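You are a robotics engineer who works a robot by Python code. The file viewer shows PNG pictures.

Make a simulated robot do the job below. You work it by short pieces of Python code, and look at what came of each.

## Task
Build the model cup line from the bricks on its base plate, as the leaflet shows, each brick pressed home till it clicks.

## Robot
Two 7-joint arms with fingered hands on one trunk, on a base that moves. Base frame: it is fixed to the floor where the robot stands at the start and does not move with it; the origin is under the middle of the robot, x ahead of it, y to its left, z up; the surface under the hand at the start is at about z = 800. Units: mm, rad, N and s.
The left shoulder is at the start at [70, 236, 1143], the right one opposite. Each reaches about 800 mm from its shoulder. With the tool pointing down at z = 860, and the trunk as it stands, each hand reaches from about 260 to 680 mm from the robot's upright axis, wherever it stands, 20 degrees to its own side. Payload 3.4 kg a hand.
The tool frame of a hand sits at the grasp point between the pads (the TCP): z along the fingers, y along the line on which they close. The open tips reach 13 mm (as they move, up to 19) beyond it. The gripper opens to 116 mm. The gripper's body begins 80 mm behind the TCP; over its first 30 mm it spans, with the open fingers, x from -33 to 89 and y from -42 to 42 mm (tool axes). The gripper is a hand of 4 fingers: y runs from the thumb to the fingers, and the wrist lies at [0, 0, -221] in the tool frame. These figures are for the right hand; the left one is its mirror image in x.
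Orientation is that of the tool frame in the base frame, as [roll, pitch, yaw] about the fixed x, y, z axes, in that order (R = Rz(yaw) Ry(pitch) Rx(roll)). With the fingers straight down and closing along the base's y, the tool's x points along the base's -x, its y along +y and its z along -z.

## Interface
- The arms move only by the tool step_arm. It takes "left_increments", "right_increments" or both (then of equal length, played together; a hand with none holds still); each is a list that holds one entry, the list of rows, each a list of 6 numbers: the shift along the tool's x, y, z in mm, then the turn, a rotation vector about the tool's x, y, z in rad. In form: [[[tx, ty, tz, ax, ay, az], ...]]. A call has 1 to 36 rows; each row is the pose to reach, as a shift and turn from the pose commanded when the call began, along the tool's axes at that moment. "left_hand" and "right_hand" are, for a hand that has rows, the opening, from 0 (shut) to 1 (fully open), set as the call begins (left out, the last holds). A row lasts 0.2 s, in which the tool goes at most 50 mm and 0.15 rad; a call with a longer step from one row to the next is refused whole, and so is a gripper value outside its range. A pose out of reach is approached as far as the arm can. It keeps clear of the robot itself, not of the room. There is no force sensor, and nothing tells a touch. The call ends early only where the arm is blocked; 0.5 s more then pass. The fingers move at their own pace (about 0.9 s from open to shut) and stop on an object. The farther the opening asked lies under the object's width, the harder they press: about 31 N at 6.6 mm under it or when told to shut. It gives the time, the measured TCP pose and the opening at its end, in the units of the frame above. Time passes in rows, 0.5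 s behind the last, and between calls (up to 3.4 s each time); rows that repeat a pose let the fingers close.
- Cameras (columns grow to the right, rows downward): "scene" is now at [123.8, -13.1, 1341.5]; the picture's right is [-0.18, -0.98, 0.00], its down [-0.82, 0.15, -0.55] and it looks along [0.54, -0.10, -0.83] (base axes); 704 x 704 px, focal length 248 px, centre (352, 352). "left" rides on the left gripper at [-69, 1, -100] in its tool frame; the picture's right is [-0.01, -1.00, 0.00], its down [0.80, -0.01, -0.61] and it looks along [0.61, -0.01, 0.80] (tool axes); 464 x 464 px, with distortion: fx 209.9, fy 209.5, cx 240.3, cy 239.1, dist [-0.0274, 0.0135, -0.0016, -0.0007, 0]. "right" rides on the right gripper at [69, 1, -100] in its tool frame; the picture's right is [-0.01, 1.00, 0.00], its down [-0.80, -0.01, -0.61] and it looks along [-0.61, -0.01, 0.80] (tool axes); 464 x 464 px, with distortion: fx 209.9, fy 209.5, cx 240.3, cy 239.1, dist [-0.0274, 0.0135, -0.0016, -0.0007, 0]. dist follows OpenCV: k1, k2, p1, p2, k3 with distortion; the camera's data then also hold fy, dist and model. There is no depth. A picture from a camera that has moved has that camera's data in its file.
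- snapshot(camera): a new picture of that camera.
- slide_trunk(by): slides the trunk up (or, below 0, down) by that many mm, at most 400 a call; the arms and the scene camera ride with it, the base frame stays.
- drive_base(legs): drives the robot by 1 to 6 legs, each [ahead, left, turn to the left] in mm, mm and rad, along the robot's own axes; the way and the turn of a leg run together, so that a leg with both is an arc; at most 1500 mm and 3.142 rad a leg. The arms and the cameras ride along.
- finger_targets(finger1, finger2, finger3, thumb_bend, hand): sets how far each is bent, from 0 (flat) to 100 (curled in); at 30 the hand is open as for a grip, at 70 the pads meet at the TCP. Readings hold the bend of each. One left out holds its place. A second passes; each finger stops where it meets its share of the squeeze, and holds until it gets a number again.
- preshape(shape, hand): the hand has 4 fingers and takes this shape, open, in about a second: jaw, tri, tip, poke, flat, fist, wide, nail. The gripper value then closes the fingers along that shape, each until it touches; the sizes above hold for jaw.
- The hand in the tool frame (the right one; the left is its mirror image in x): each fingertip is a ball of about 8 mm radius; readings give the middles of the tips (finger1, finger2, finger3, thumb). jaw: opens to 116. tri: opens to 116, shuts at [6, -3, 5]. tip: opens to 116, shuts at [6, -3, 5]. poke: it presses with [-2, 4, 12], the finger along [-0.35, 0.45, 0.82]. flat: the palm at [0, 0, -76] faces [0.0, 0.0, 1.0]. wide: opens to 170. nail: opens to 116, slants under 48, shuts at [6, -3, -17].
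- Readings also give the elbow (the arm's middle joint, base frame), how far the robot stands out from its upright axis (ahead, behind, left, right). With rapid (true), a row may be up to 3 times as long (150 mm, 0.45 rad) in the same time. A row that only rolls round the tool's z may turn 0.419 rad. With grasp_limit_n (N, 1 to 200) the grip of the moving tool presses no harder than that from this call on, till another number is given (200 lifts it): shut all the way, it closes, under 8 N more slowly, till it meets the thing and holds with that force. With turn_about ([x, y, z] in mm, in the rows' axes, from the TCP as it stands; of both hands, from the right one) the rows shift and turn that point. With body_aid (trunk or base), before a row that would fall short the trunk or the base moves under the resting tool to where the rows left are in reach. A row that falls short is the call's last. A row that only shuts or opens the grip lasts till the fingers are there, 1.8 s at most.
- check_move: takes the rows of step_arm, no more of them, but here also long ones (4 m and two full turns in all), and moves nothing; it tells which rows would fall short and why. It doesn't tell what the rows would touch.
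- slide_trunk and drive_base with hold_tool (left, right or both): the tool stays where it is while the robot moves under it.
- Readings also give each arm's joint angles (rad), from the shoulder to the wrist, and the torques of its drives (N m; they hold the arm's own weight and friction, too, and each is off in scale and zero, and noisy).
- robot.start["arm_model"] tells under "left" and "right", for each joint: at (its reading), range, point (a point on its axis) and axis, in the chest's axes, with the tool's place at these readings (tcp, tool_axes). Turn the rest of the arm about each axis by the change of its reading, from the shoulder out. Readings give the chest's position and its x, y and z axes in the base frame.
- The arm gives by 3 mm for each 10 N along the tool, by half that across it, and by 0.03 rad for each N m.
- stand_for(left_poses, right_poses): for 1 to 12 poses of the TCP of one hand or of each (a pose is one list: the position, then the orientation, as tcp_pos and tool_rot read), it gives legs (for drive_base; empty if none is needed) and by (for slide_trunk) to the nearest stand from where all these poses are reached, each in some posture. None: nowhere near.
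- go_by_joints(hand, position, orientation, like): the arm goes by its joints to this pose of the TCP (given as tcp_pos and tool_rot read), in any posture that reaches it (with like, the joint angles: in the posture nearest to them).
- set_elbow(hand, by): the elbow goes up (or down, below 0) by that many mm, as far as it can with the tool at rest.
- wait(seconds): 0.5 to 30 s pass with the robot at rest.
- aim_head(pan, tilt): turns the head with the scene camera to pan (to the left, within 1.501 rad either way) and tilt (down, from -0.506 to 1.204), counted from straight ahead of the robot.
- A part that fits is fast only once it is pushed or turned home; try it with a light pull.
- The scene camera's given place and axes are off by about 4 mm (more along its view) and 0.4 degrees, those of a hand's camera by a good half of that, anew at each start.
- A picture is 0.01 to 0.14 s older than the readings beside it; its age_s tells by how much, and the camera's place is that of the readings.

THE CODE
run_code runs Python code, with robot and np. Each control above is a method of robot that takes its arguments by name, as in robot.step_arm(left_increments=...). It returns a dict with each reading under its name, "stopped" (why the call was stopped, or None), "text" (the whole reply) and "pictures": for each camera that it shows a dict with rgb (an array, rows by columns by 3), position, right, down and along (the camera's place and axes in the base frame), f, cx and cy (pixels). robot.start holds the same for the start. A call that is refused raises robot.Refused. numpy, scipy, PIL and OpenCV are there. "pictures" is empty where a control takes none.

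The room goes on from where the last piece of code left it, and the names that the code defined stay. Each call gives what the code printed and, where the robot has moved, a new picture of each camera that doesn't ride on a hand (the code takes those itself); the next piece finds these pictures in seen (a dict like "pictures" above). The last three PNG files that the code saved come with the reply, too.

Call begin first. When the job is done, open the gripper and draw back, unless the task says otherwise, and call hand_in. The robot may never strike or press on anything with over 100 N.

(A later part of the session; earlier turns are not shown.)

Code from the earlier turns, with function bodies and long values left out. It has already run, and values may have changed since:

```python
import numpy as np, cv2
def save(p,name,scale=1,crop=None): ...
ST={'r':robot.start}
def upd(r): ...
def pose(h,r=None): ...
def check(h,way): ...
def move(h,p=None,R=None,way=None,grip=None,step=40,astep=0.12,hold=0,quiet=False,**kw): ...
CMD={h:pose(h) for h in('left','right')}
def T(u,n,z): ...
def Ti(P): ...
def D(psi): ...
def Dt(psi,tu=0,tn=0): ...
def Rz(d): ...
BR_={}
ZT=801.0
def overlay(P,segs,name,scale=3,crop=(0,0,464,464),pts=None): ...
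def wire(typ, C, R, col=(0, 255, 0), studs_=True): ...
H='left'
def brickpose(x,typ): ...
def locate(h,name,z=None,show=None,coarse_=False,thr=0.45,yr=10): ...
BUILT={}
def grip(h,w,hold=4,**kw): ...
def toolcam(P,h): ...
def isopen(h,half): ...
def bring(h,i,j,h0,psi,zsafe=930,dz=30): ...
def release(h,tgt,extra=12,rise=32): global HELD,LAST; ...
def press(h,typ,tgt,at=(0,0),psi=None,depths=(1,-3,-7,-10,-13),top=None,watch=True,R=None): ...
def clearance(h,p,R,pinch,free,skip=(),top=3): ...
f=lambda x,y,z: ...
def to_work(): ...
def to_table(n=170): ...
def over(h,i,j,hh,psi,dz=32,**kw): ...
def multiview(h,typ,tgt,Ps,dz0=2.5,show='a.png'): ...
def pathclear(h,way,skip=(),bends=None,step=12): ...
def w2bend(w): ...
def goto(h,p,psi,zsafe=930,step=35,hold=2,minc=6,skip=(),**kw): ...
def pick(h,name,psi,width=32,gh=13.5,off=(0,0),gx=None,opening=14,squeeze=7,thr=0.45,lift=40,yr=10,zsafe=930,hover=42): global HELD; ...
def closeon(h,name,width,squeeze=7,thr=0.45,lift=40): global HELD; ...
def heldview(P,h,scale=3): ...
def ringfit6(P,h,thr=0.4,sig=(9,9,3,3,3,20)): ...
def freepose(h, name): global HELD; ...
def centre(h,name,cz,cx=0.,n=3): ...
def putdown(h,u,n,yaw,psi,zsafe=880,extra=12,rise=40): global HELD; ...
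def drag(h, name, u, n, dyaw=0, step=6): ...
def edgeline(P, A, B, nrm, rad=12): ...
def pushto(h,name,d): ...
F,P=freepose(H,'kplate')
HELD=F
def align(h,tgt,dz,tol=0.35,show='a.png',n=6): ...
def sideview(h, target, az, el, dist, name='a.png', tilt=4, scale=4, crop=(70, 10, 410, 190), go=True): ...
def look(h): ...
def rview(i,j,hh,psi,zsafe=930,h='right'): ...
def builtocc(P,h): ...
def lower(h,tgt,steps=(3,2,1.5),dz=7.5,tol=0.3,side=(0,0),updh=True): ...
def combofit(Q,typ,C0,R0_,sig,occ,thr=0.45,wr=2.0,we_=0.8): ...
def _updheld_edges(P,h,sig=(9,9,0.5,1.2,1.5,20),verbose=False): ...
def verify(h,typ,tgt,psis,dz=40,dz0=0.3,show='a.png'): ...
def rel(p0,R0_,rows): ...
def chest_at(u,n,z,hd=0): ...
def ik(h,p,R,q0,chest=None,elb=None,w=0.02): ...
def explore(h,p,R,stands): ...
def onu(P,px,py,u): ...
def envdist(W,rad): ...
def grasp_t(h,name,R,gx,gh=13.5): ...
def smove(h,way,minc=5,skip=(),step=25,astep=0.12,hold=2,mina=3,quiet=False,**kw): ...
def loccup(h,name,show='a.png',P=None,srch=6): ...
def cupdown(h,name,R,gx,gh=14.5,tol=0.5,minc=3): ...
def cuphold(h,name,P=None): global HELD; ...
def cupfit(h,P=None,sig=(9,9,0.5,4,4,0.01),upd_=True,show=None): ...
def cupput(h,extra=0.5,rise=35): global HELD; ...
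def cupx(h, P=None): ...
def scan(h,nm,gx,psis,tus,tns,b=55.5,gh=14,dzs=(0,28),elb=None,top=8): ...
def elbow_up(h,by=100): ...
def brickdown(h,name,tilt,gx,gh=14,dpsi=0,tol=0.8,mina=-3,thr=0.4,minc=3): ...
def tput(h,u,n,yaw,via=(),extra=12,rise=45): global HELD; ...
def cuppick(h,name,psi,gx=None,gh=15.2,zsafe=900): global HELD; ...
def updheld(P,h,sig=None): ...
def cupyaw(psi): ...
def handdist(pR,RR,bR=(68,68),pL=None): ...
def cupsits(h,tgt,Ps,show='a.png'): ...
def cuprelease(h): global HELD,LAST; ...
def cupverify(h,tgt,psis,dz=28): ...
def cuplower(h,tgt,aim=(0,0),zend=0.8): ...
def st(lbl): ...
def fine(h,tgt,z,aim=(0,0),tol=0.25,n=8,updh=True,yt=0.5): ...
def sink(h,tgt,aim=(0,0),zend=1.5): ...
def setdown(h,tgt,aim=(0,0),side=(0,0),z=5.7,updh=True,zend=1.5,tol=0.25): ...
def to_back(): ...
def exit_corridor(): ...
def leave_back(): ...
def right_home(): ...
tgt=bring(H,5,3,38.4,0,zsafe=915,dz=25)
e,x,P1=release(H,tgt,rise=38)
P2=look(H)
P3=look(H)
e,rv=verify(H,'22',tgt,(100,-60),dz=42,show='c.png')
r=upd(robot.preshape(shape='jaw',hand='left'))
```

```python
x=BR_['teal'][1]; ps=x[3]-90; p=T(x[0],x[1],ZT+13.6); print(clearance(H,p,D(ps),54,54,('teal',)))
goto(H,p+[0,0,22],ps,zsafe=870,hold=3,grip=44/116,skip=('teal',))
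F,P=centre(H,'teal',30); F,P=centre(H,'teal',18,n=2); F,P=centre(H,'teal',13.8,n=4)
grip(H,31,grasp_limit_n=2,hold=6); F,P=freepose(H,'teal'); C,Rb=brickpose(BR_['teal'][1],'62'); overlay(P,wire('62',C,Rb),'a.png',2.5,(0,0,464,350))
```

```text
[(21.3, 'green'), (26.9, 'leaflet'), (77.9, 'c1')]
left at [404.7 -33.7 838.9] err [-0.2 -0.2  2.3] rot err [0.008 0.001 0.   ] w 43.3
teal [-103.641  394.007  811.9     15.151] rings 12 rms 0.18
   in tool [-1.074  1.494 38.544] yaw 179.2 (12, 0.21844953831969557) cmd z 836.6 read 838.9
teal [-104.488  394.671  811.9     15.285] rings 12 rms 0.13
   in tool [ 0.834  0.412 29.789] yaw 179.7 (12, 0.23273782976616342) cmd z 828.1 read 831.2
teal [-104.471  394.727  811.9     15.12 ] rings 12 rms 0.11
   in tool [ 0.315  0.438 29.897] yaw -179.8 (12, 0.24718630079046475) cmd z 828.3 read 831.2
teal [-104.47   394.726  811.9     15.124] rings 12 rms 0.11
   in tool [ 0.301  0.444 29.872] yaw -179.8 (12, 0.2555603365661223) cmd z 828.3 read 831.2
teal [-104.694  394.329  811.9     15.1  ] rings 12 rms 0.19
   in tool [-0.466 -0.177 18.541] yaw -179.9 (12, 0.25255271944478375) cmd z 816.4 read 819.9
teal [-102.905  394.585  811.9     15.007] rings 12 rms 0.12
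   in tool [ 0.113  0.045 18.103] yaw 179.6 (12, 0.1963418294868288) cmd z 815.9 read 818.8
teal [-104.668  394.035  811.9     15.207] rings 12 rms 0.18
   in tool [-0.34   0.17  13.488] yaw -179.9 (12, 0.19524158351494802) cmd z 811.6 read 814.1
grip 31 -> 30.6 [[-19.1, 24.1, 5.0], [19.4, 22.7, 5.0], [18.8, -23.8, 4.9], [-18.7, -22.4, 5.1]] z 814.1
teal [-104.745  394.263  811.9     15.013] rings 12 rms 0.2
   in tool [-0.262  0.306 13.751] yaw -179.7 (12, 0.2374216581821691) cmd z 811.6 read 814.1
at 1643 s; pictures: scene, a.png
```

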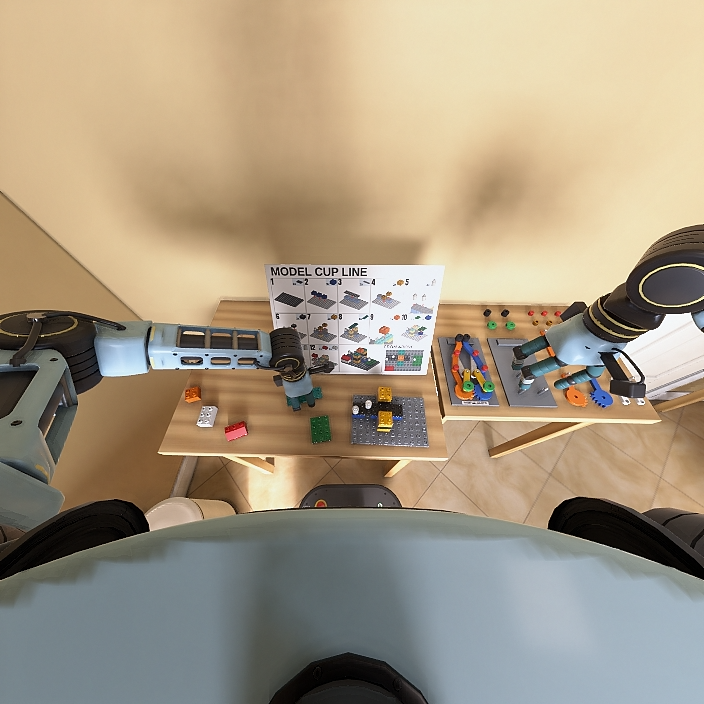

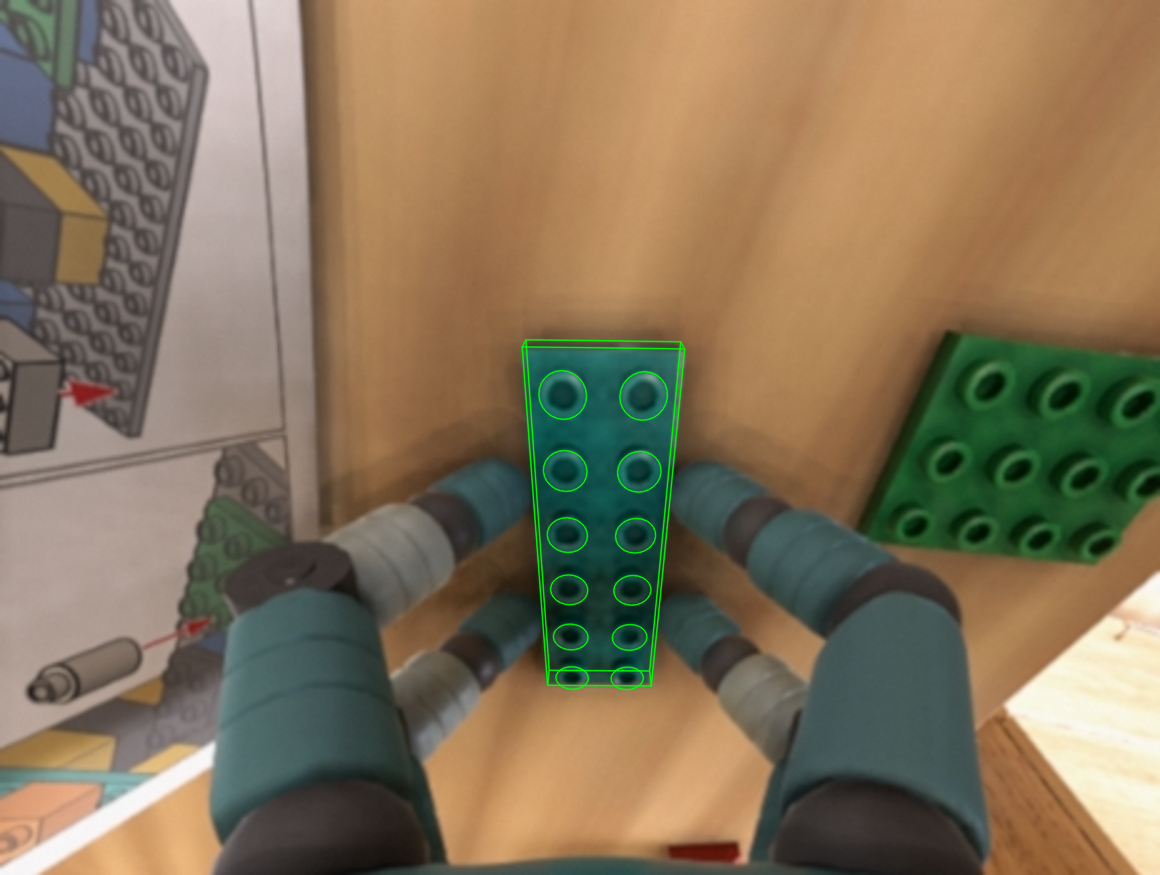

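```python
def dragchk(h,name,u,n,dyaw=0,**kw):
    typ,x=BR_[name]; p,R=CMD[h]; C=T(x[0],x[1],p[2]); way=[(T(u,n,p[2])+Rz(dyaw)@(p-C),Rz(dyaw)@R)]
    t=check(h,way); c=pathclear(h,way,(name,)); print('  ',t[:22],c)
    assert t.startswith('every') and c[0]>5
    return drag(h,name,u,n,dyaw,**kw)
x=BR_['teal'][1]; dragchk(H,'teal',x[0],x[1],60); x=BR_['teal'][1]; dragchk(H,'teal',x[0],x[1],135-x[3])
x=BR_['teal'][1]; dragchk(H,'teal',x[0]-55,x[1]-55,0)
```

```text
every row is in reach
 (21.9, 'green', array([-105.,  394.,  812.]))
teal [-105.678  394.252  811.9     73.306] rings 12 rms 0.21
teal [-105.679  394.252  811.9     73.304] rings 12 rms 0.21
   in tool [ 0.157  0.421 14.121] yaw -178.0 (12, 0.25935779107881063) cmd z 811.6 read 814.4
    [[-19.1, 24.1, 5.0], [19.4, 22.7, 5.0], [19.4, -22.3, 4.9], [-19.6, -24.1, 5.0]]
   every row is in reach
 (27.1, 'leaflet', array([-105.,  394.,  812.]))
teal [-106.851  394.993  811.9    134.89 ] rings 12 rms 0.52
teal [-106.849  394.993  811.9    134.894] rings 12 rms 0.52
   in tool [-0.031  0.581 13.237] yaw -178.0 (12, 0.6070959659631732) cmd z 811.6 read 813.2
    [[-19.1, 24.1, 5.0], [19.4, 22.7, 5.0], [19.2, -24.2, 5.8], [-19.6, -24.1, 5.0]]
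   every row is in reach
 (31.6, 'green', array([-113.,  387.,  812.]))
teal [-157.293  338.52   811.9    137.352] rings 12 rms 0.52
teal [-157.294  338.519  811.9    137.357] rings 12 rms 0.52
   in tool [ 1.169 -0.148 13.369] yaw 179.4 (12, 0.5591947822482836) cmd z 811.6 read 814.5
    [[-19.1, 24.1, 5.0], [19.4, 22.7, 5.0], [19.2, -24.2, 5.8], [-19.6, -24.1, 5.0]]
at 1654 s; pictures: scene, a.png
```

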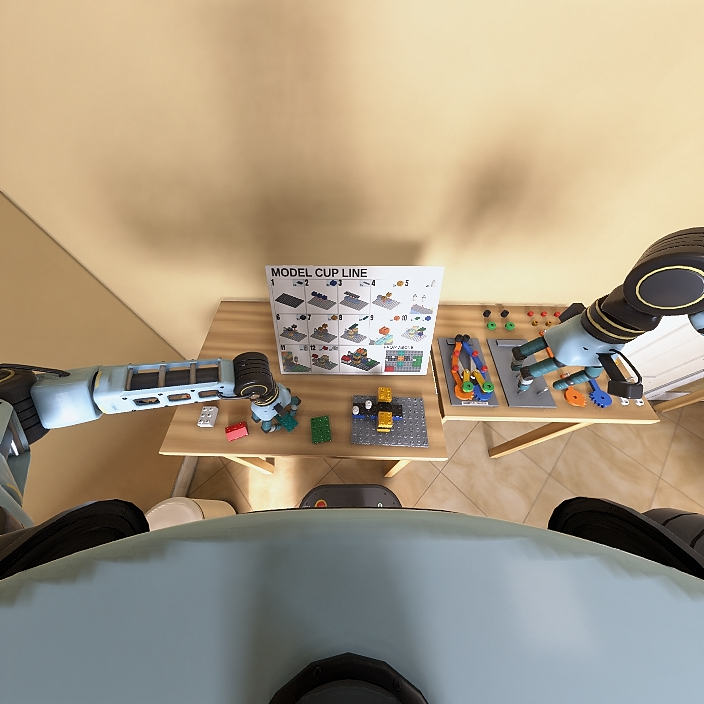

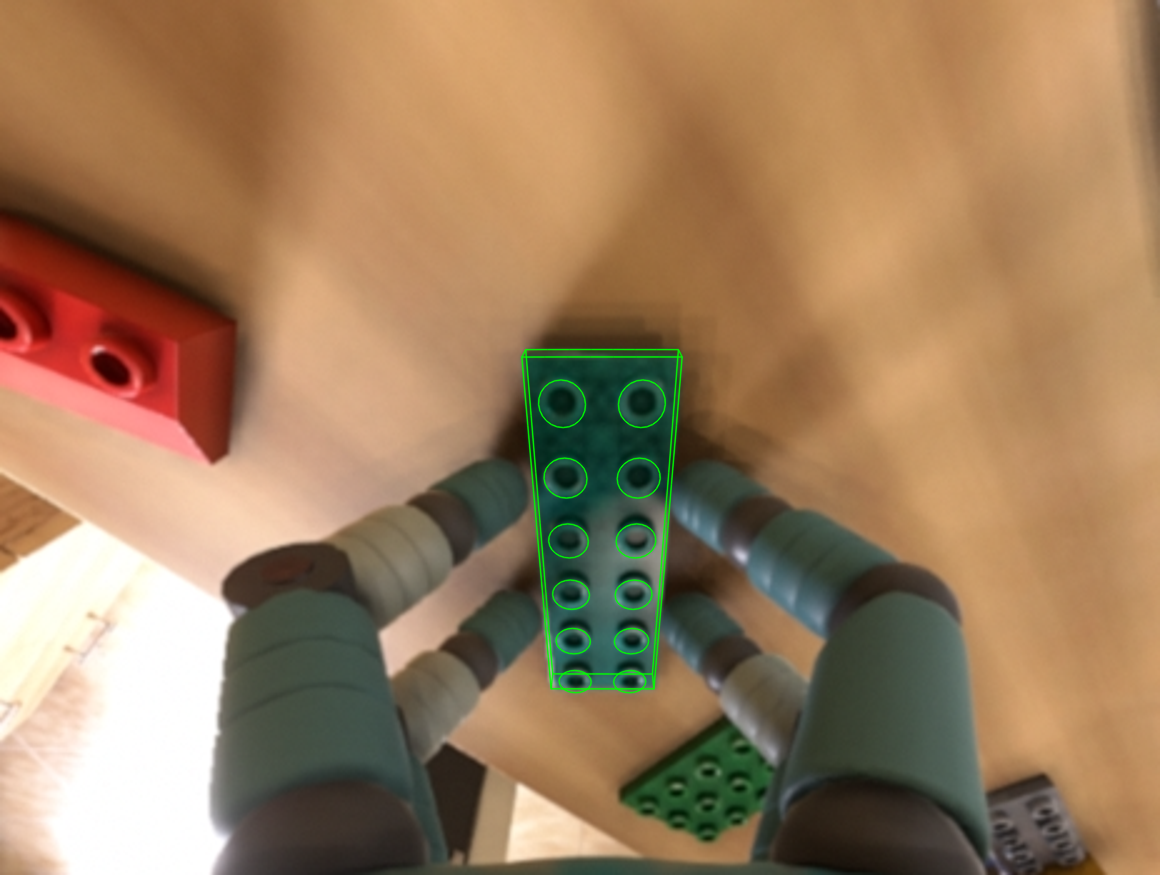

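```python
x=BR_['teal'][1]; dragchk(H,'teal',x[0],x[1],180-x[3]); x=BR_['teal'][1]; P=dragchk(H,'teal',x[0],285,0)
print(edgeline(P,(-240,241),(-190,240.5),(0,1))); save(P,'b.png',2)
```

```text
every row is in reach
 (36.7, 'red', array([-160.,  340.,  812.]))
teal [-160.266  335.811  811.9    177.269] rings 12 rms 0.21
teal [-160.267  335.811  811.9    177.267] rings 12 rms 0.22
   in tool [ 0.591  0.507 13.631] yaw -177.5 (12, 0.38822231183057626) cmd z 811.6 read 813.9
    [[-19.1, 24.1, 5.0], [19.4, 22.7, 5.0], [19.0, -22.9, 5.9], [-19.6, -24.1, 5.0]]
   every row is in reach
 (48.8, 'red', array([-160.,  327.,  812.]))
teal [-159.504  286.41   811.9    178.974] rings 12 rms 0.27
teal [-159.504  286.408  811.9    178.972] rings 12 rms 0.27
   in tool [ 1.124  0.369 13.443] yaw -179.2 (12, 0.37988657714173096) cmd z 811.6 read 813.8
    [[-19.1, 24.1, 5.0], [19.4, 22.7, 5.0], [19.0, -22.9, 5.9], [-19.6, -24.1, 5.0]]
[[-240.0, 246.4], [-233.8, 246.1], [-227.5, 244.3], [-221.2, 244.0], [-215.0, 243.9], [-208.8, 243.7], [-202.5, 243.4], [-196.2, 243.2], [-190.0, 243.1]]
at 1660 s; pictures: scene, a.png, b.png
```

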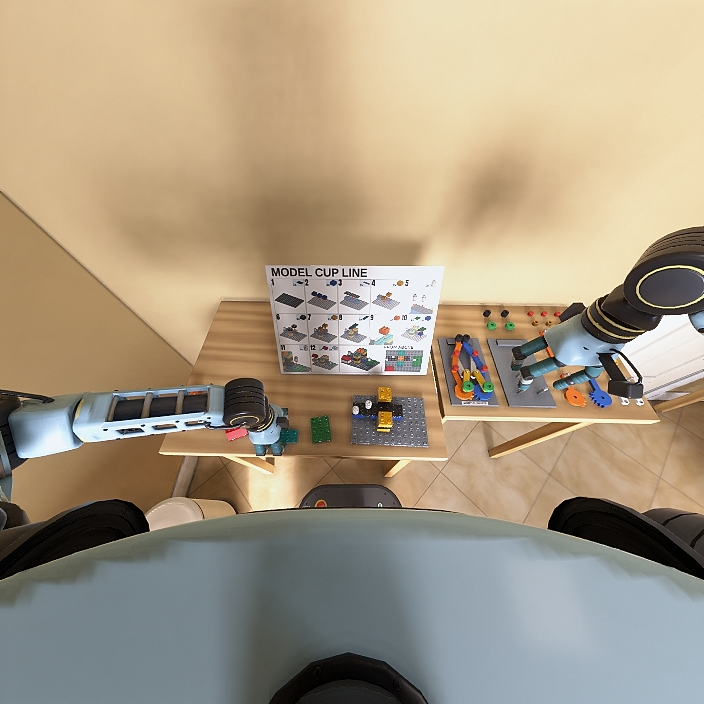

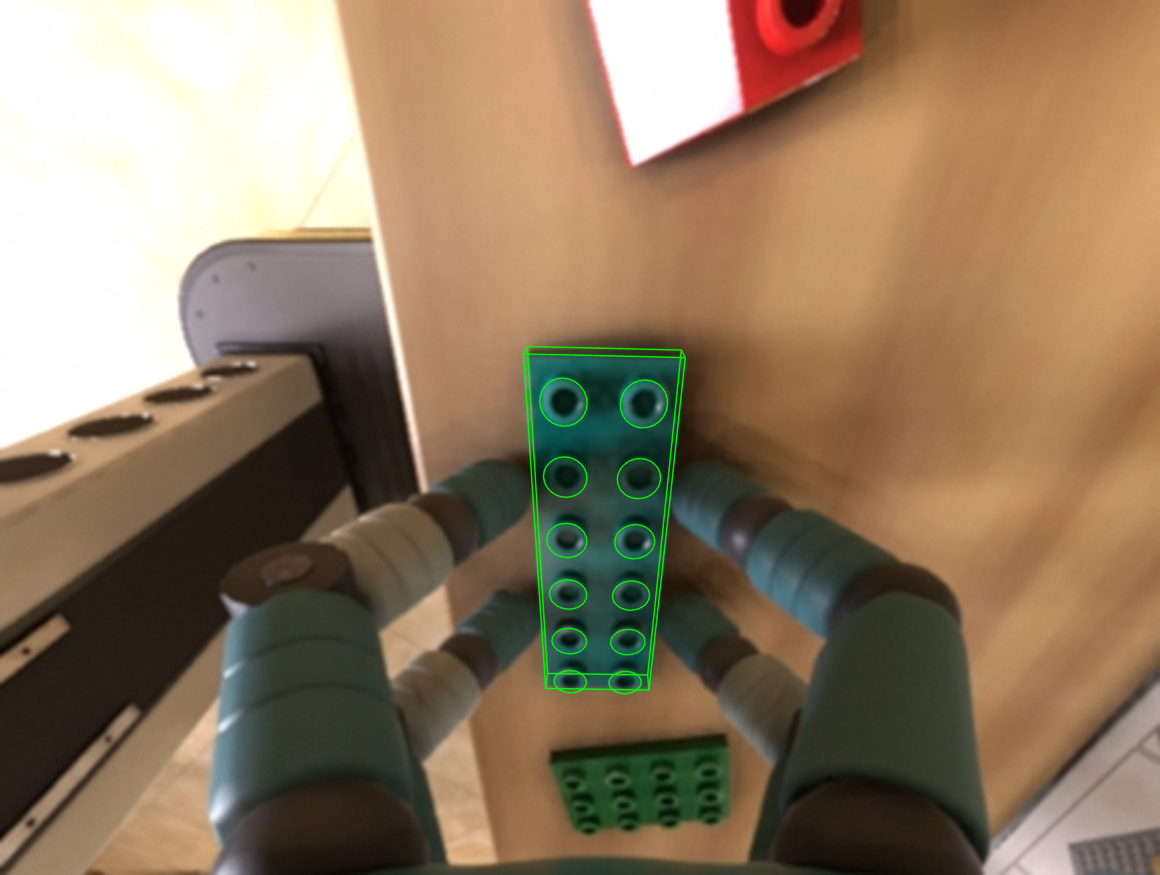

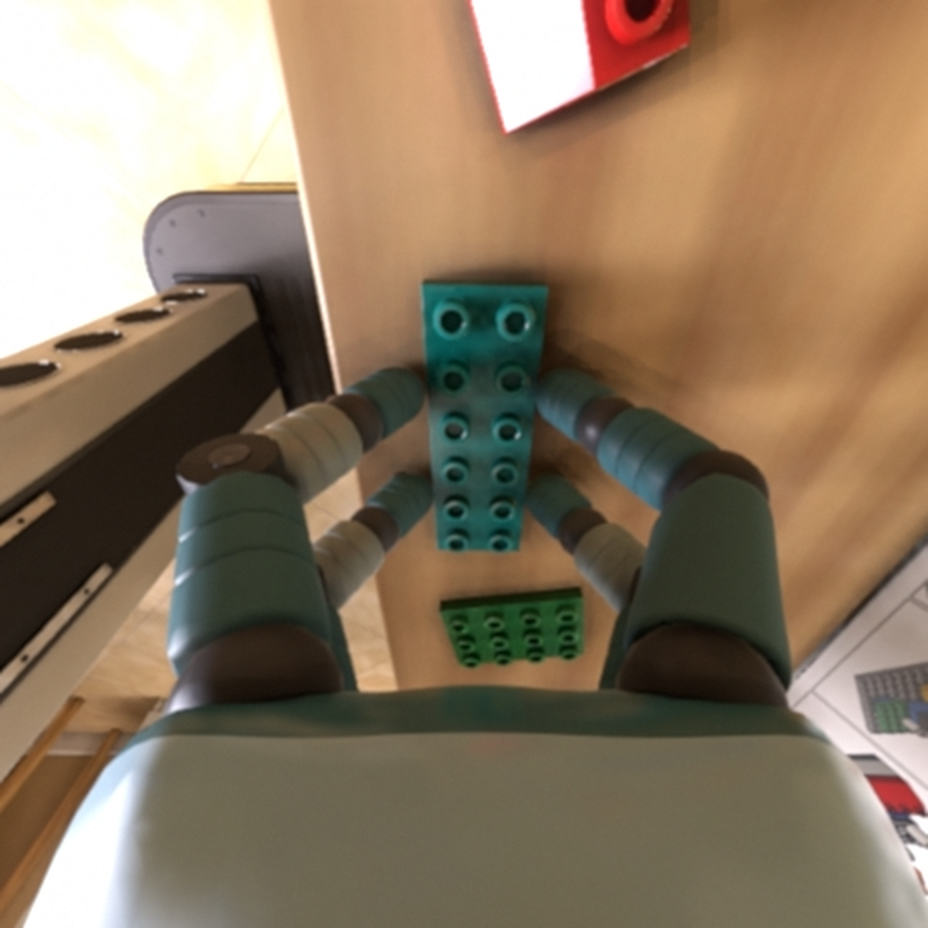

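```python
x=BR_['teal'][1]; P=dragchk(H,'teal',x[0],258,0)
for k in range(3):
    x=BR_['teal'][1]; dy=-30 if k<2 else 88.5-x[3]-1.5; P=dragchk(H,'teal',x[0],x[1],dy)
print(edgeline(P,(-215,243),(-195,243),(0,1),8)); print(edgeline(P,(-125,241),(-105,241),(0,1),8)); save(P,'b.png',2)
```

```text
every row is in reach
 (49.4, 'red', array([-160.,  258.,  812.]))
teal [-159.696  257.65   811.9    178.943] rings 12 rms 0.32
teal [-159.693  257.648  811.9    178.939] rings 12 rms 0.32
   in tool [ 0.798  0.505 12.828] yaw -179.3 (12, 0.29275521937564974) cmd z 811.6 read 812.8
    [[-19.1, 24.1, 5.0], [19.4, 22.7, 5.0], [19.0, -22.9, 5.9], [-19.6, -24.1, 5.0]]
   every row is in reach
 (43.4, 'green', array([-160.,  259.,  812.]))
teal [-159.793  255.85   811.9    151.15 ] rings 12 rms 0.52
teal [-159.794  255.851  811.9    151.148] rings 12 rms 0.53
   in tool [ 2.159  0.73  13.075] yaw 178.3 (12, 0.6673081995981983) cmd z 811.6 read 813.9
    [[-19.1, 24.1, 5.0], [19.4, 22.7, 5.0], [18.9, -23.1, 5.9], [-18.2, -22.5, 4.7]]
   every row is in reach
 (39.3, 'green', array([-159.,  258.,  812.]))
teal [-158.653  255.952  811.9    121.552] rings 12 rms 0.15
teal [-158.654  255.952  811.9    121.551] rings 12 rms 0.15
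   in tool [ 2.141  0.922 13.541] yaw 178.1 (12, 0.21018292662391017) cmd z 811.6 read 814.6
    [[-19.1, 24.1, 5.0], [19.4, 22.7, 5.0], [19.6, -23.0, 4.8], [-18.2, -22.5, 4.7]]
   every row is in reach
 (34.4, 'red', array([-157.,  258.,  812.]))
teal [-157.805  256.838  811.9     86.828] rings 12 rms 0.3
teal [-157.805  256.84   811.9     86.827] rings 12 rms 0.3
   in tool [ 2.303  0.875 13.437] yaw 178.5 (12, 0.33215235985187846) cmd z 811.6 read 813.4
    [[-19.1, 24.1, 5.0], [19.4, 22.7, 5.0], [19.6, -23.0, 4.8], [-18.2, -22.5, 4.7]]
[[-215.0, 239.0], [-212.5, 240.6], [-210.0, 242.2], [-207.5, 244.6], [-205.0, 245.4], [-202.5, 245.8], [-200.0, 245.4], [-197.5, 245.4], [-195.0, 245.4]]
[[-125.0, 243.6], [-122.5, 243.4], [-120.0, 243.4], [-117.5, 242.8], [-115.0, 239.8], [-112.5, 238.8], [-110.0, 236.0], [-107.5, 233.8], [-105.0, 244.2]]
at 1669 s; pictures: scene, a.png, b.png
```

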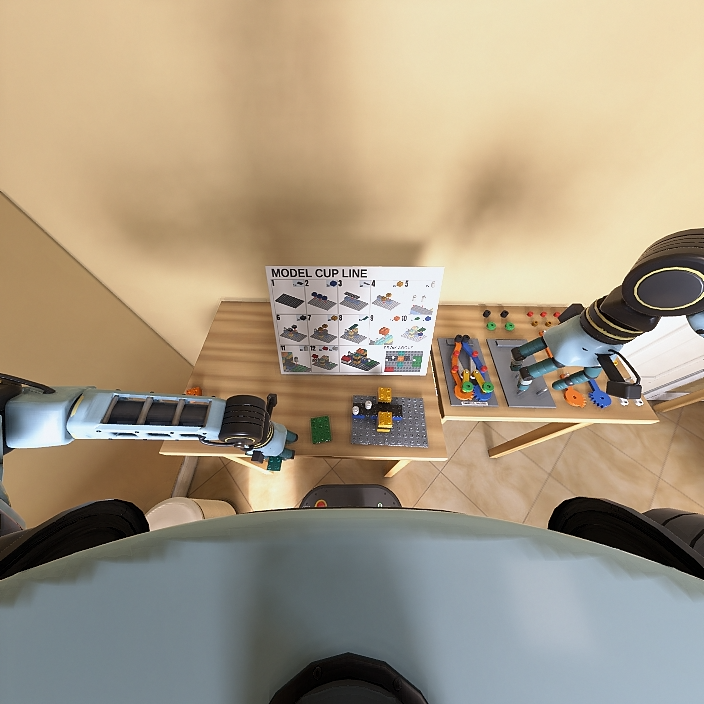

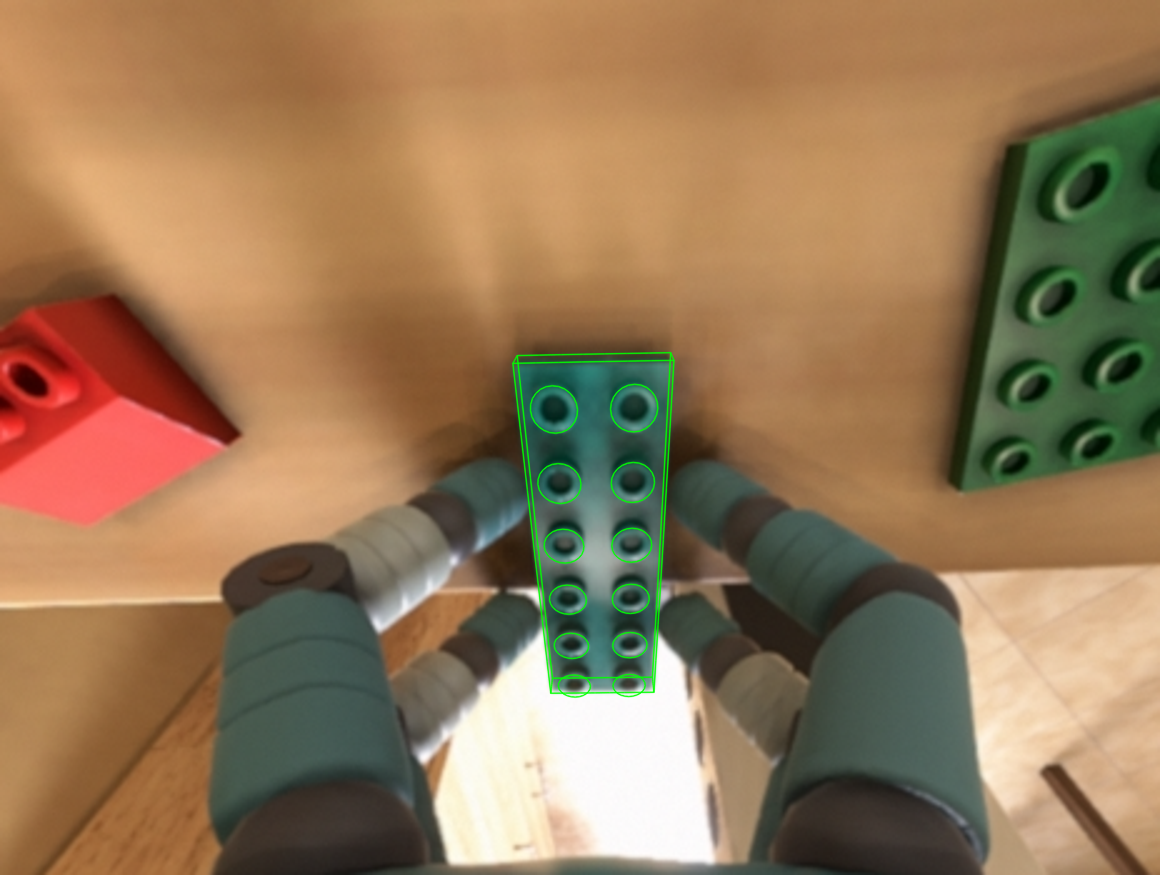

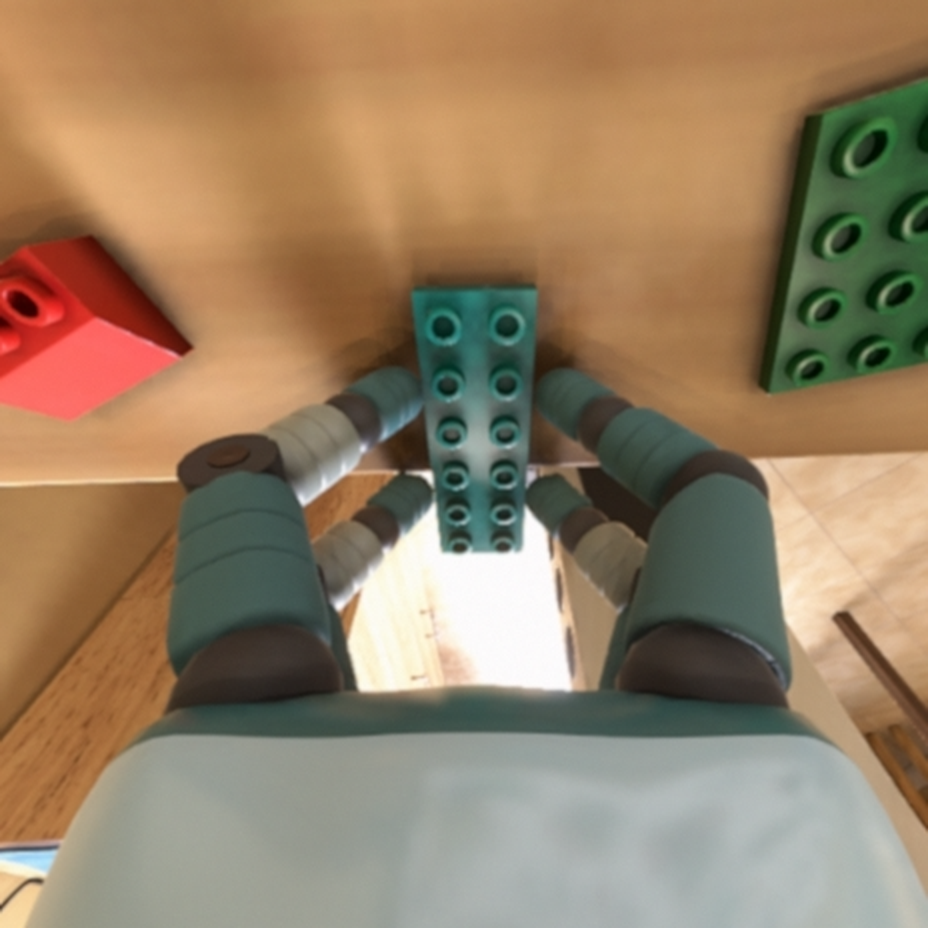

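```python
grip(H,44,grasp_limit_n=200); move(H,CMD[H][0]+[0,0,3],step=3,quiet=True)
p,R=CMD[H]; move(H,p+R[:,0]*44.5,step=8,hold=2,quiet=True)
F,P=centre(H,'teal',16,-42)
def edge_in_tool(P,spans):
    pts=np.array(sum([edgeline(P,a,b,(0,1),6) for a,b in spans],[])); k=np.polyfit(pts[:,0],pts[:,1],1); ok=np.abs(np.polyval(k,pts[:,0])-pts[:,1])<1.2; k=np.polyfit(pts[ok,0],pts[ok,1],1)
    tips=[Ti(P['tcp'][0]+P['tcp'][1]@np.array([-19,y,5.])) for y in(-30,30)]
    print('edge',np.round(k,3),ok.sum(),'near tips beyond edge',[round(float(np.polyval(k,t[0])-t[1]),1) for t in tips],'middle inside',round(BR_['teal' if 'teal' not in BUILT else 'green'][1][1]-np.polyval(k,BR_['teal' if 'teal' not in BUILT else 'green'][1][0]),1)); return k
k=edge_in_tool(P,[((-230,245),(-205,245)),((-110,243),(-85,243))]); C,Rb=brickpose(BR_['teal'][1],'62'); overlay(P,wire('62',C,Rb),'a.png',2.5,(0,0,464,350));
```

```text
grip 44 -> 43.7 [[-18.8, 30.1, 4.3], [19.3, 28.3, 4.3], [18.2, -29.0, 3.3], [-19.3, -29.9, 4.5]] z 813.2
teal [-158.796  254.58   811.9     86.601] rings 12 rms 0.26
   in tool [-41.341   0.434  16.246] yaw 178.7 (12, 0.40027325325913016) cmd z 814.6 read 816.5
teal [-157.701  255.189  811.9     86.601] rings 12 rms 0.24
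   in tool [-41.97   -1.129  15.559] yaw 179.7 (12, 0.3972791671275568) cmd z 814.3 read 816.7
teal [-157.895  255.402  811.9     86.566] rings 12 rms 0.35
   in tool [-42.054   0.194  16.303] yaw 179.7 (12, 0.4105780497138884) cmd z 814.7 read 817.9
edge [ -0.032 238.559] 17 near tips beyond edge [12.1, 10.2] middle inside 11.7
at 1674 s; pictures: scene, a.png
```

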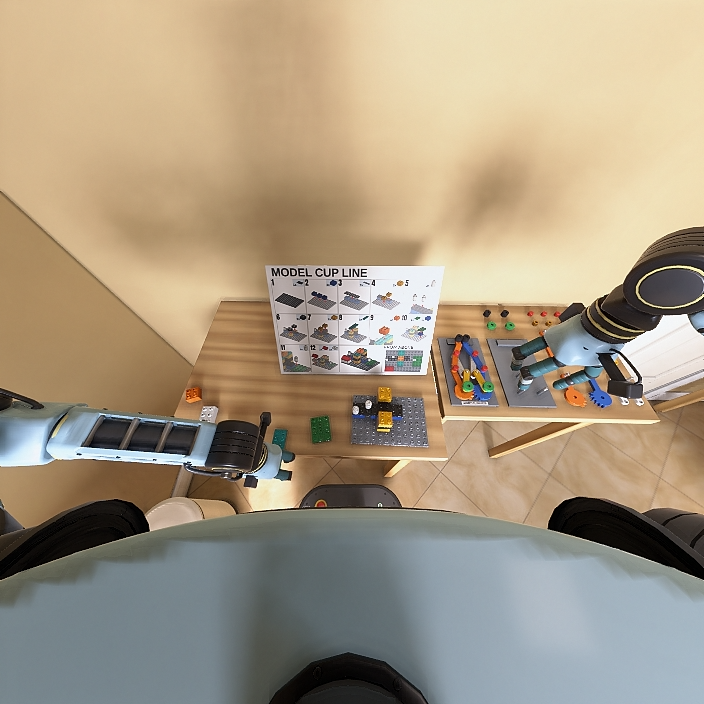

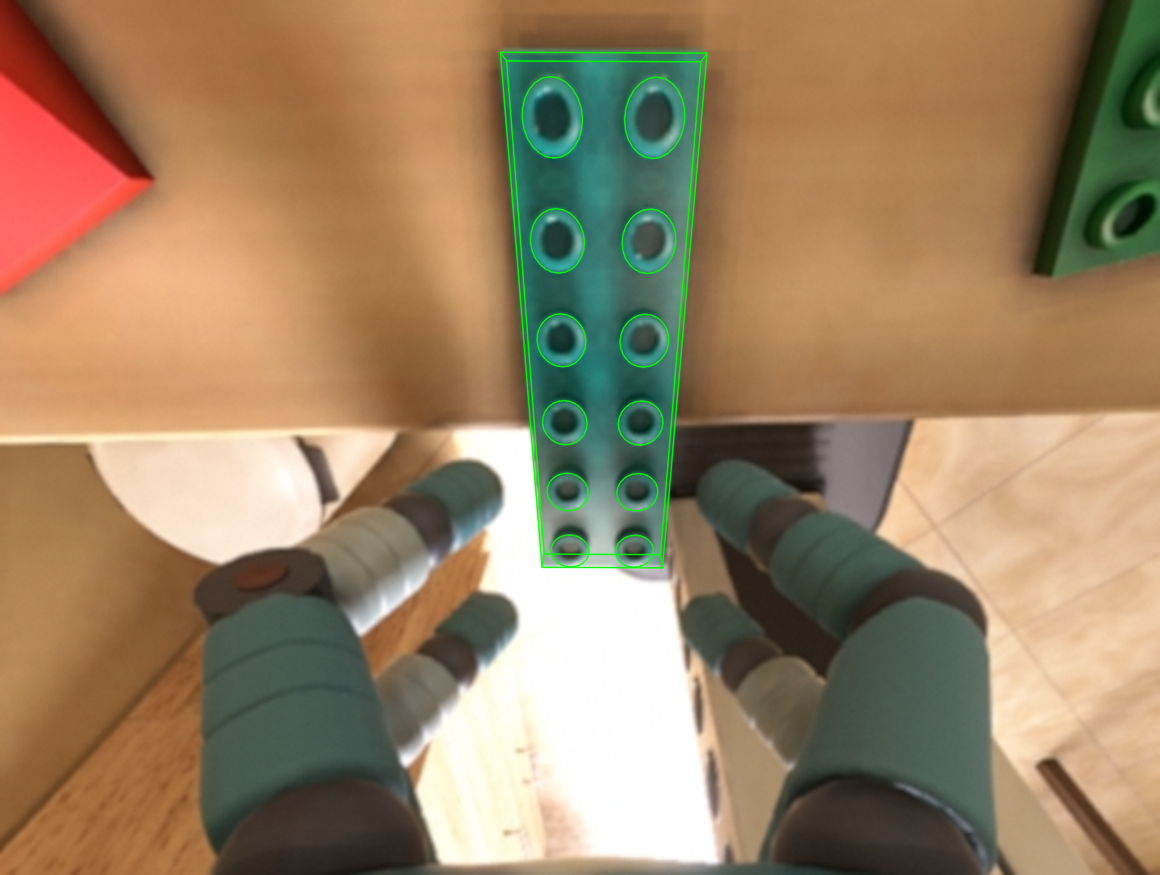

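```python
F,P=centre(H,'teal',11,-41.3,n=2); F,P=centre(H,'teal',7.8,-41.3,n=4)
grip(H,35,hold=3); F,P=freepose(H,'teal'); grip(H,25.5,hold=4)
HELD=F; HELD['width']=32
def heldrep(h,sig=(9,9,3,5,5,20),show='a.png',sc=2.5):
    P=look(h); x,k,rms=ringfit6(P,h,sig=sig); Rb=P['tcp'][1]@HELD['R']
    print('  held',HELD['c'].round(2),'change',x.round(1),k,round(rms,2),'tilt in room',np.degrees(Ti(Rb[:,2])[:2]).round(1),ST['r'][h+'_fingertips'])
    if show: overlay(toolcam(P,h),wire(HELD['typ'],HELD['c'],HELD['R']),show,sc,(0,0,464,350))
    return P
heldrep(H)
move(H,CMD[H][0]+[0,0,5],step=1.5,hold=3,quiet=True); heldrep(H)
move(H,hold=8,quiet=True); heldrep(H)
```

```text
teal [-157.894  255.401  811.9     86.565] rings 12 rms 0.35
   in tool [-42.052   0.193  16.277] yaw 179.7 (12, 0.4061803772800165) cmd z 814.7 read 817.9
teal [-158.063  255.242  811.9     86.544] rings 12 rms 0.65
   in tool [-42.119  -0.393  11.278] yaw 179.7 (12, 0.34930990299706643) cmd z 809.5 read 813.5
teal [-156.845  255.389  811.9     86.623] rings 12 rms 0.76
   in tool [-41.375  -0.443  10.939] yaw -179.8 (12, 0.38655832006337876) cmd z 809.2 read 810.1
teal [-157.753  254.521  811.9     86.612] rings 12 rms 0.25
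   in tool [-41.453   0.023   7.816] yaw -179.8 (12, 0.3742701736113815) cmd z 806.1 read 808.5
grip 35 -> 34.3 [[-18.8, 25.7, 4.3], [19.7, 24.6, 4.7], [18.4, -25.6, 5.3], [-17.8, -26.4, 4.8]] z 808.5
teal [-157.279  254.663  811.9     86.713] rings 12 rms 0.25
   in tool [-41.687  -0.542   7.748] yaw -179.9 (12, 0.3785887165317403) cmd z 806.1 read 808.5
grip 25.5 -> 26.4 [[-19.3, 22.3, 4.2], [19.3, 18.8, 5.3], [18.8, -18.5, 4.1], [-18.7, -21.9, 5.2]] z 808.6
  held [-41.82   0.64   7.77] change [ 0.1  1.2 -0.   0.3 -0.2 -0.7] 12 0.41 tilt in room [ 0.3 -0.1] [[-19.3, 22.3, 4.2], [19.3, 18.8, 5.3], [18.8, -18.5, 4.1], [-18.7, -21.9, 5.2]]
  held [-41.53   0.65   9.67] change [-0.3 -0.  -1.9  0.1  3.3  0.1] 12 0.35 tilt in room [0.6 3.1] [[-19.3, 22.3, 4.2], [18.8, 19.1, 3.5], [19.6, -19.1, 3.5], [-18.7, -21.9, 5.2]]
  held [-41.54   0.7    9.72] change [ 0.   0.1 -0.1  1.2 -0.3  0.1] 12 0.36 tilt in room [1.8 2.7] [[-19.3, 22.3, 4.2], [18.8, 19.1, 3.5], [19.6, -19.1, 3.5], [-18.7, -21.9, 5.2]]
at 1685 s; pictures: scene, a.png
```

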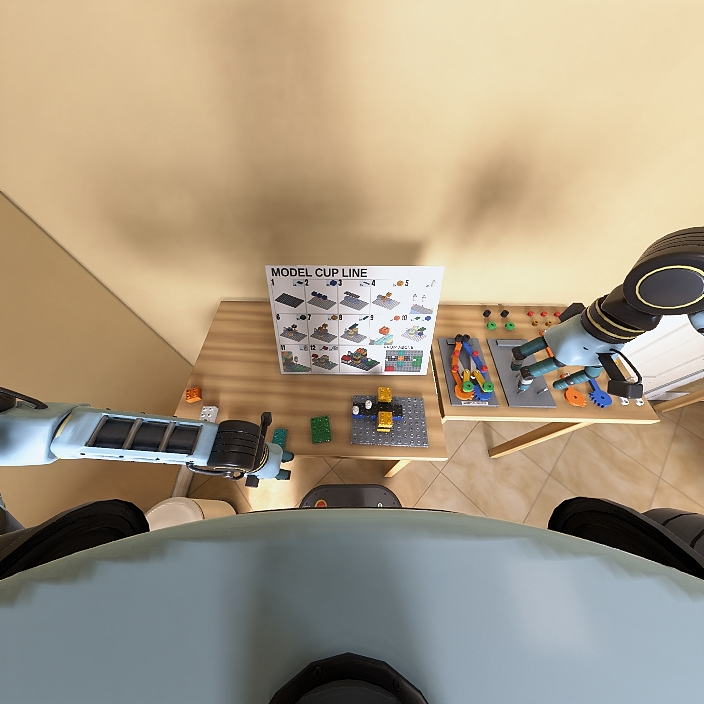

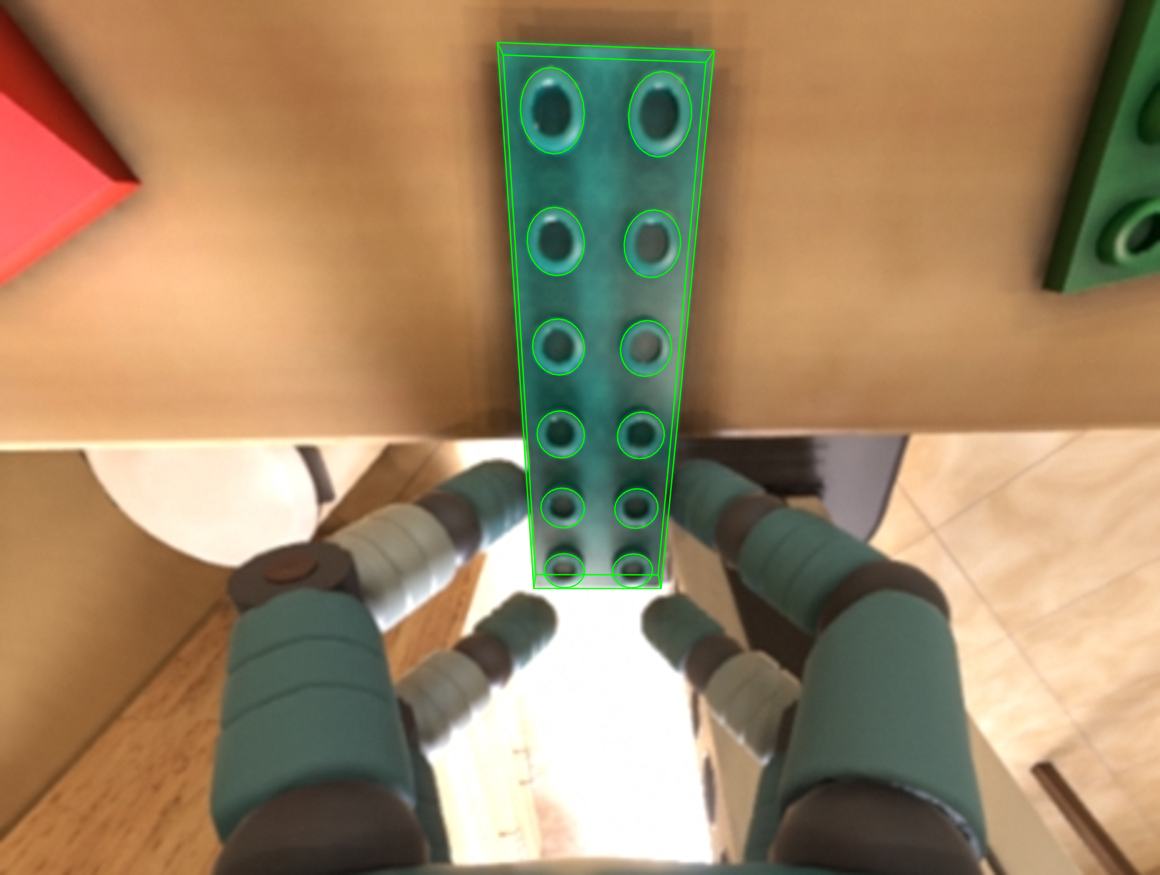

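```python
move(H,CMD[H][0]+[0,0,4],step=1.5,hold=3,quiet=True); heldrep(H)
move(H,CMD[H][0]+[0,0,3],step=1.5,hold=3,quiet=True); P=heldrep(H)
p,R=P['tcp']; print([round(float((p+R@(HELD['c']+HELD['R']@[s,0,0]))[2]-ZT),1) for s in(48,-48)])
```

```text
held [-41.15   0.66  11.11] change [-0.3 -0.1 -1.4 -0.9  3.8  0.1] 12 0.26 tilt in room [1.1 6.5] [[-18.7, 22.5, 5.2], [19.3, 11.5, 1.8], [18.8, -12.2, 1.7], [-18.8, -21.2, 5.3]]
  held [-40.84   0.58  12.07] change [-0.2 -0.1 -1.  -0.4  2.2 -0. ] 12 0.25 tilt in room [0.9 8.7] [[-18.7, 22.5, 5.2], [18.6, 15.8, 4.3], [19.0, -16.8, 3.9], [-18.5, -22.5, 4.4]]
[0.1, 14.8]
at 1688 s; pictures: scene, a.png
```

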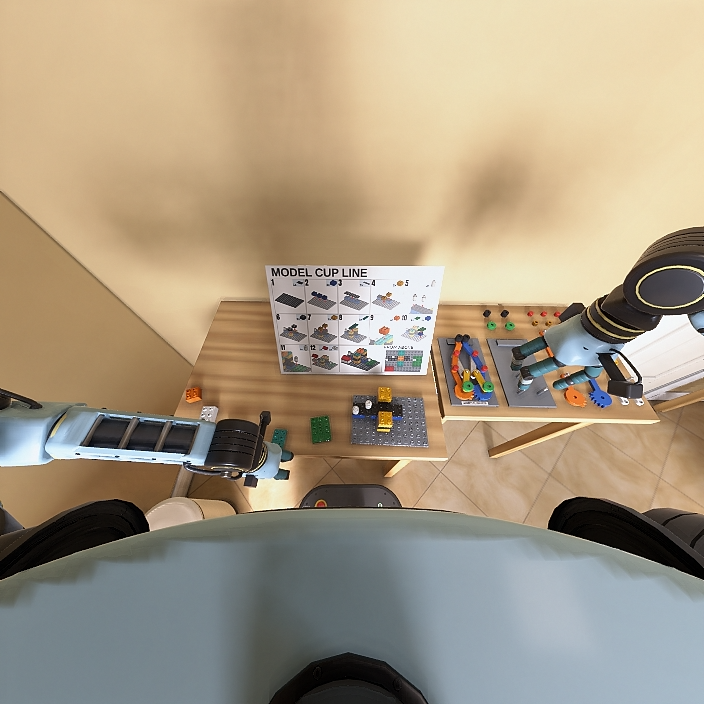

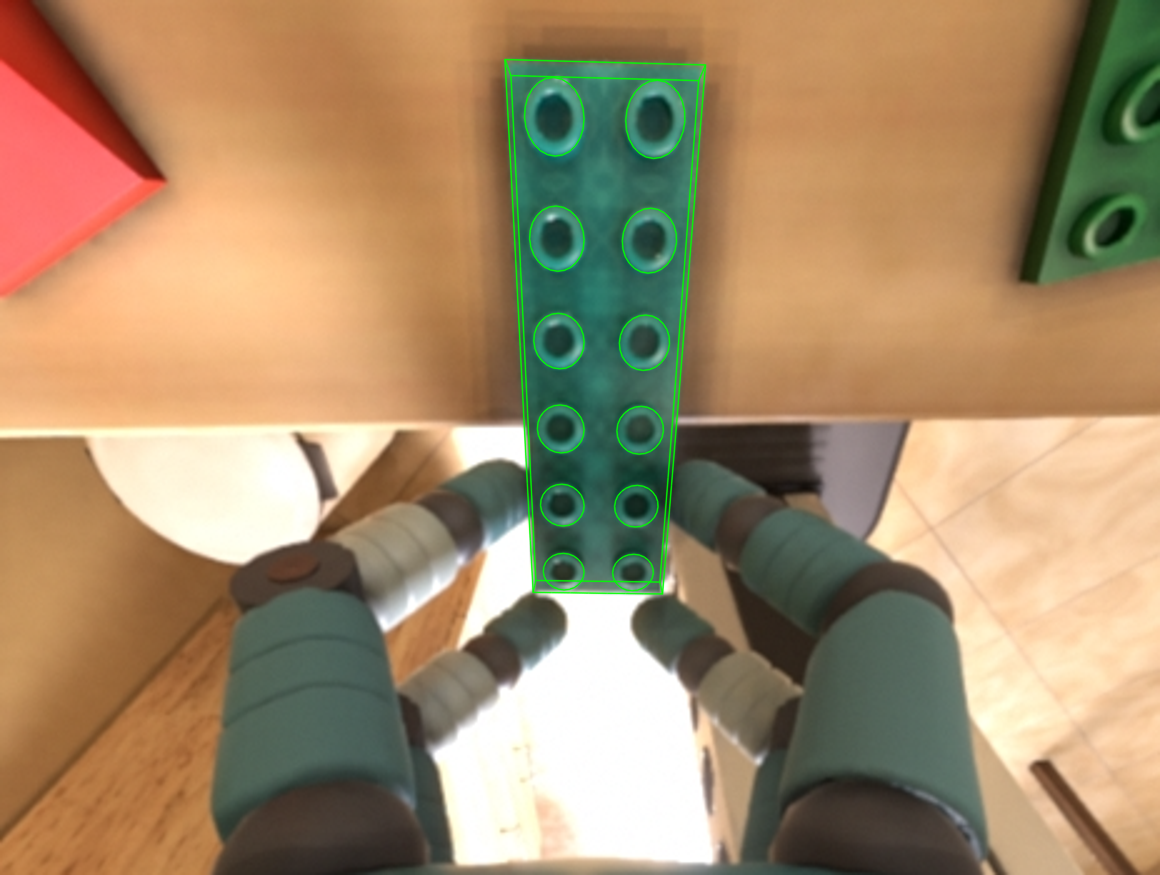

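```python
p,R=pose(H); Ch=p+R@(HELD['c']+HELD['R']@[-22,0,0]); print(Ti(Ch))
move(H,CMD[H][0]-[0,0,11.7],step=1.5,hold=3,quiet=True); P=heldrep(H)
grip(H,44); assert isopen(H,16); HELD={}
move(H,CMD[H][0]+[0,0,25],step=5,hold=2,quiet=True); P=locate(H,'teal',coarse_=True,thr=0.35,show='a.png')
k=edge_in_tool(P,[((-230,245),(-205,245)),((-110,243),(-85,243))])
x=BR_['teal'][1]; C,Rb=brickpose(x,'62'); Rh=Dt(x[3]-90,30,0); hinge=C+Rb@[-22,0,2.8]; ph=hinge-Rh@[19,0,5]
print(Ti(hinge),Ti(ph),check(H,[(ph+[0,0,30],Rh),(ph,Rh)])[:200])
```

```text
[-159.908  232.838  811.852]
  held [-41.7    0.76   8.15] change [ 0.3  0.2  4.   0.1 -8.2  0.1] 12 0.43 tilt in room [0.5 0.5] [[-19.0, 22.6, 4.2], [18.9, 17.0, 3.9], [19.0, -16.8, 3.9], [-18.5, -22.5, 4.4]]
grip 44 -> 42.5 [[-18.7, 30.3, 4.7], [18.8, 29.8, 5.3], [19.5, -29.8, 5.0], [-19.3, -29.7, 5.1]] z 809.5
teal [-157.803  256.324  811.9     86.456] rings 12 rms 0.26
edge [ -0.04  237.922] 15 near tips beyond edge [11.0, 10.1] middle inside 12.1
[-159.163  234.366  803.8  ] [-157.988  248.289  817.612] left hand would fall short: row 1, 2 (row 1: joint 4 at its end (1 is at the shoulder); short by 28.0 mm and 0.401 rad; another posture of the arm reaches the last pose; with body_aid the robot looks
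at 1695 s; pictures: scene, a.png
```

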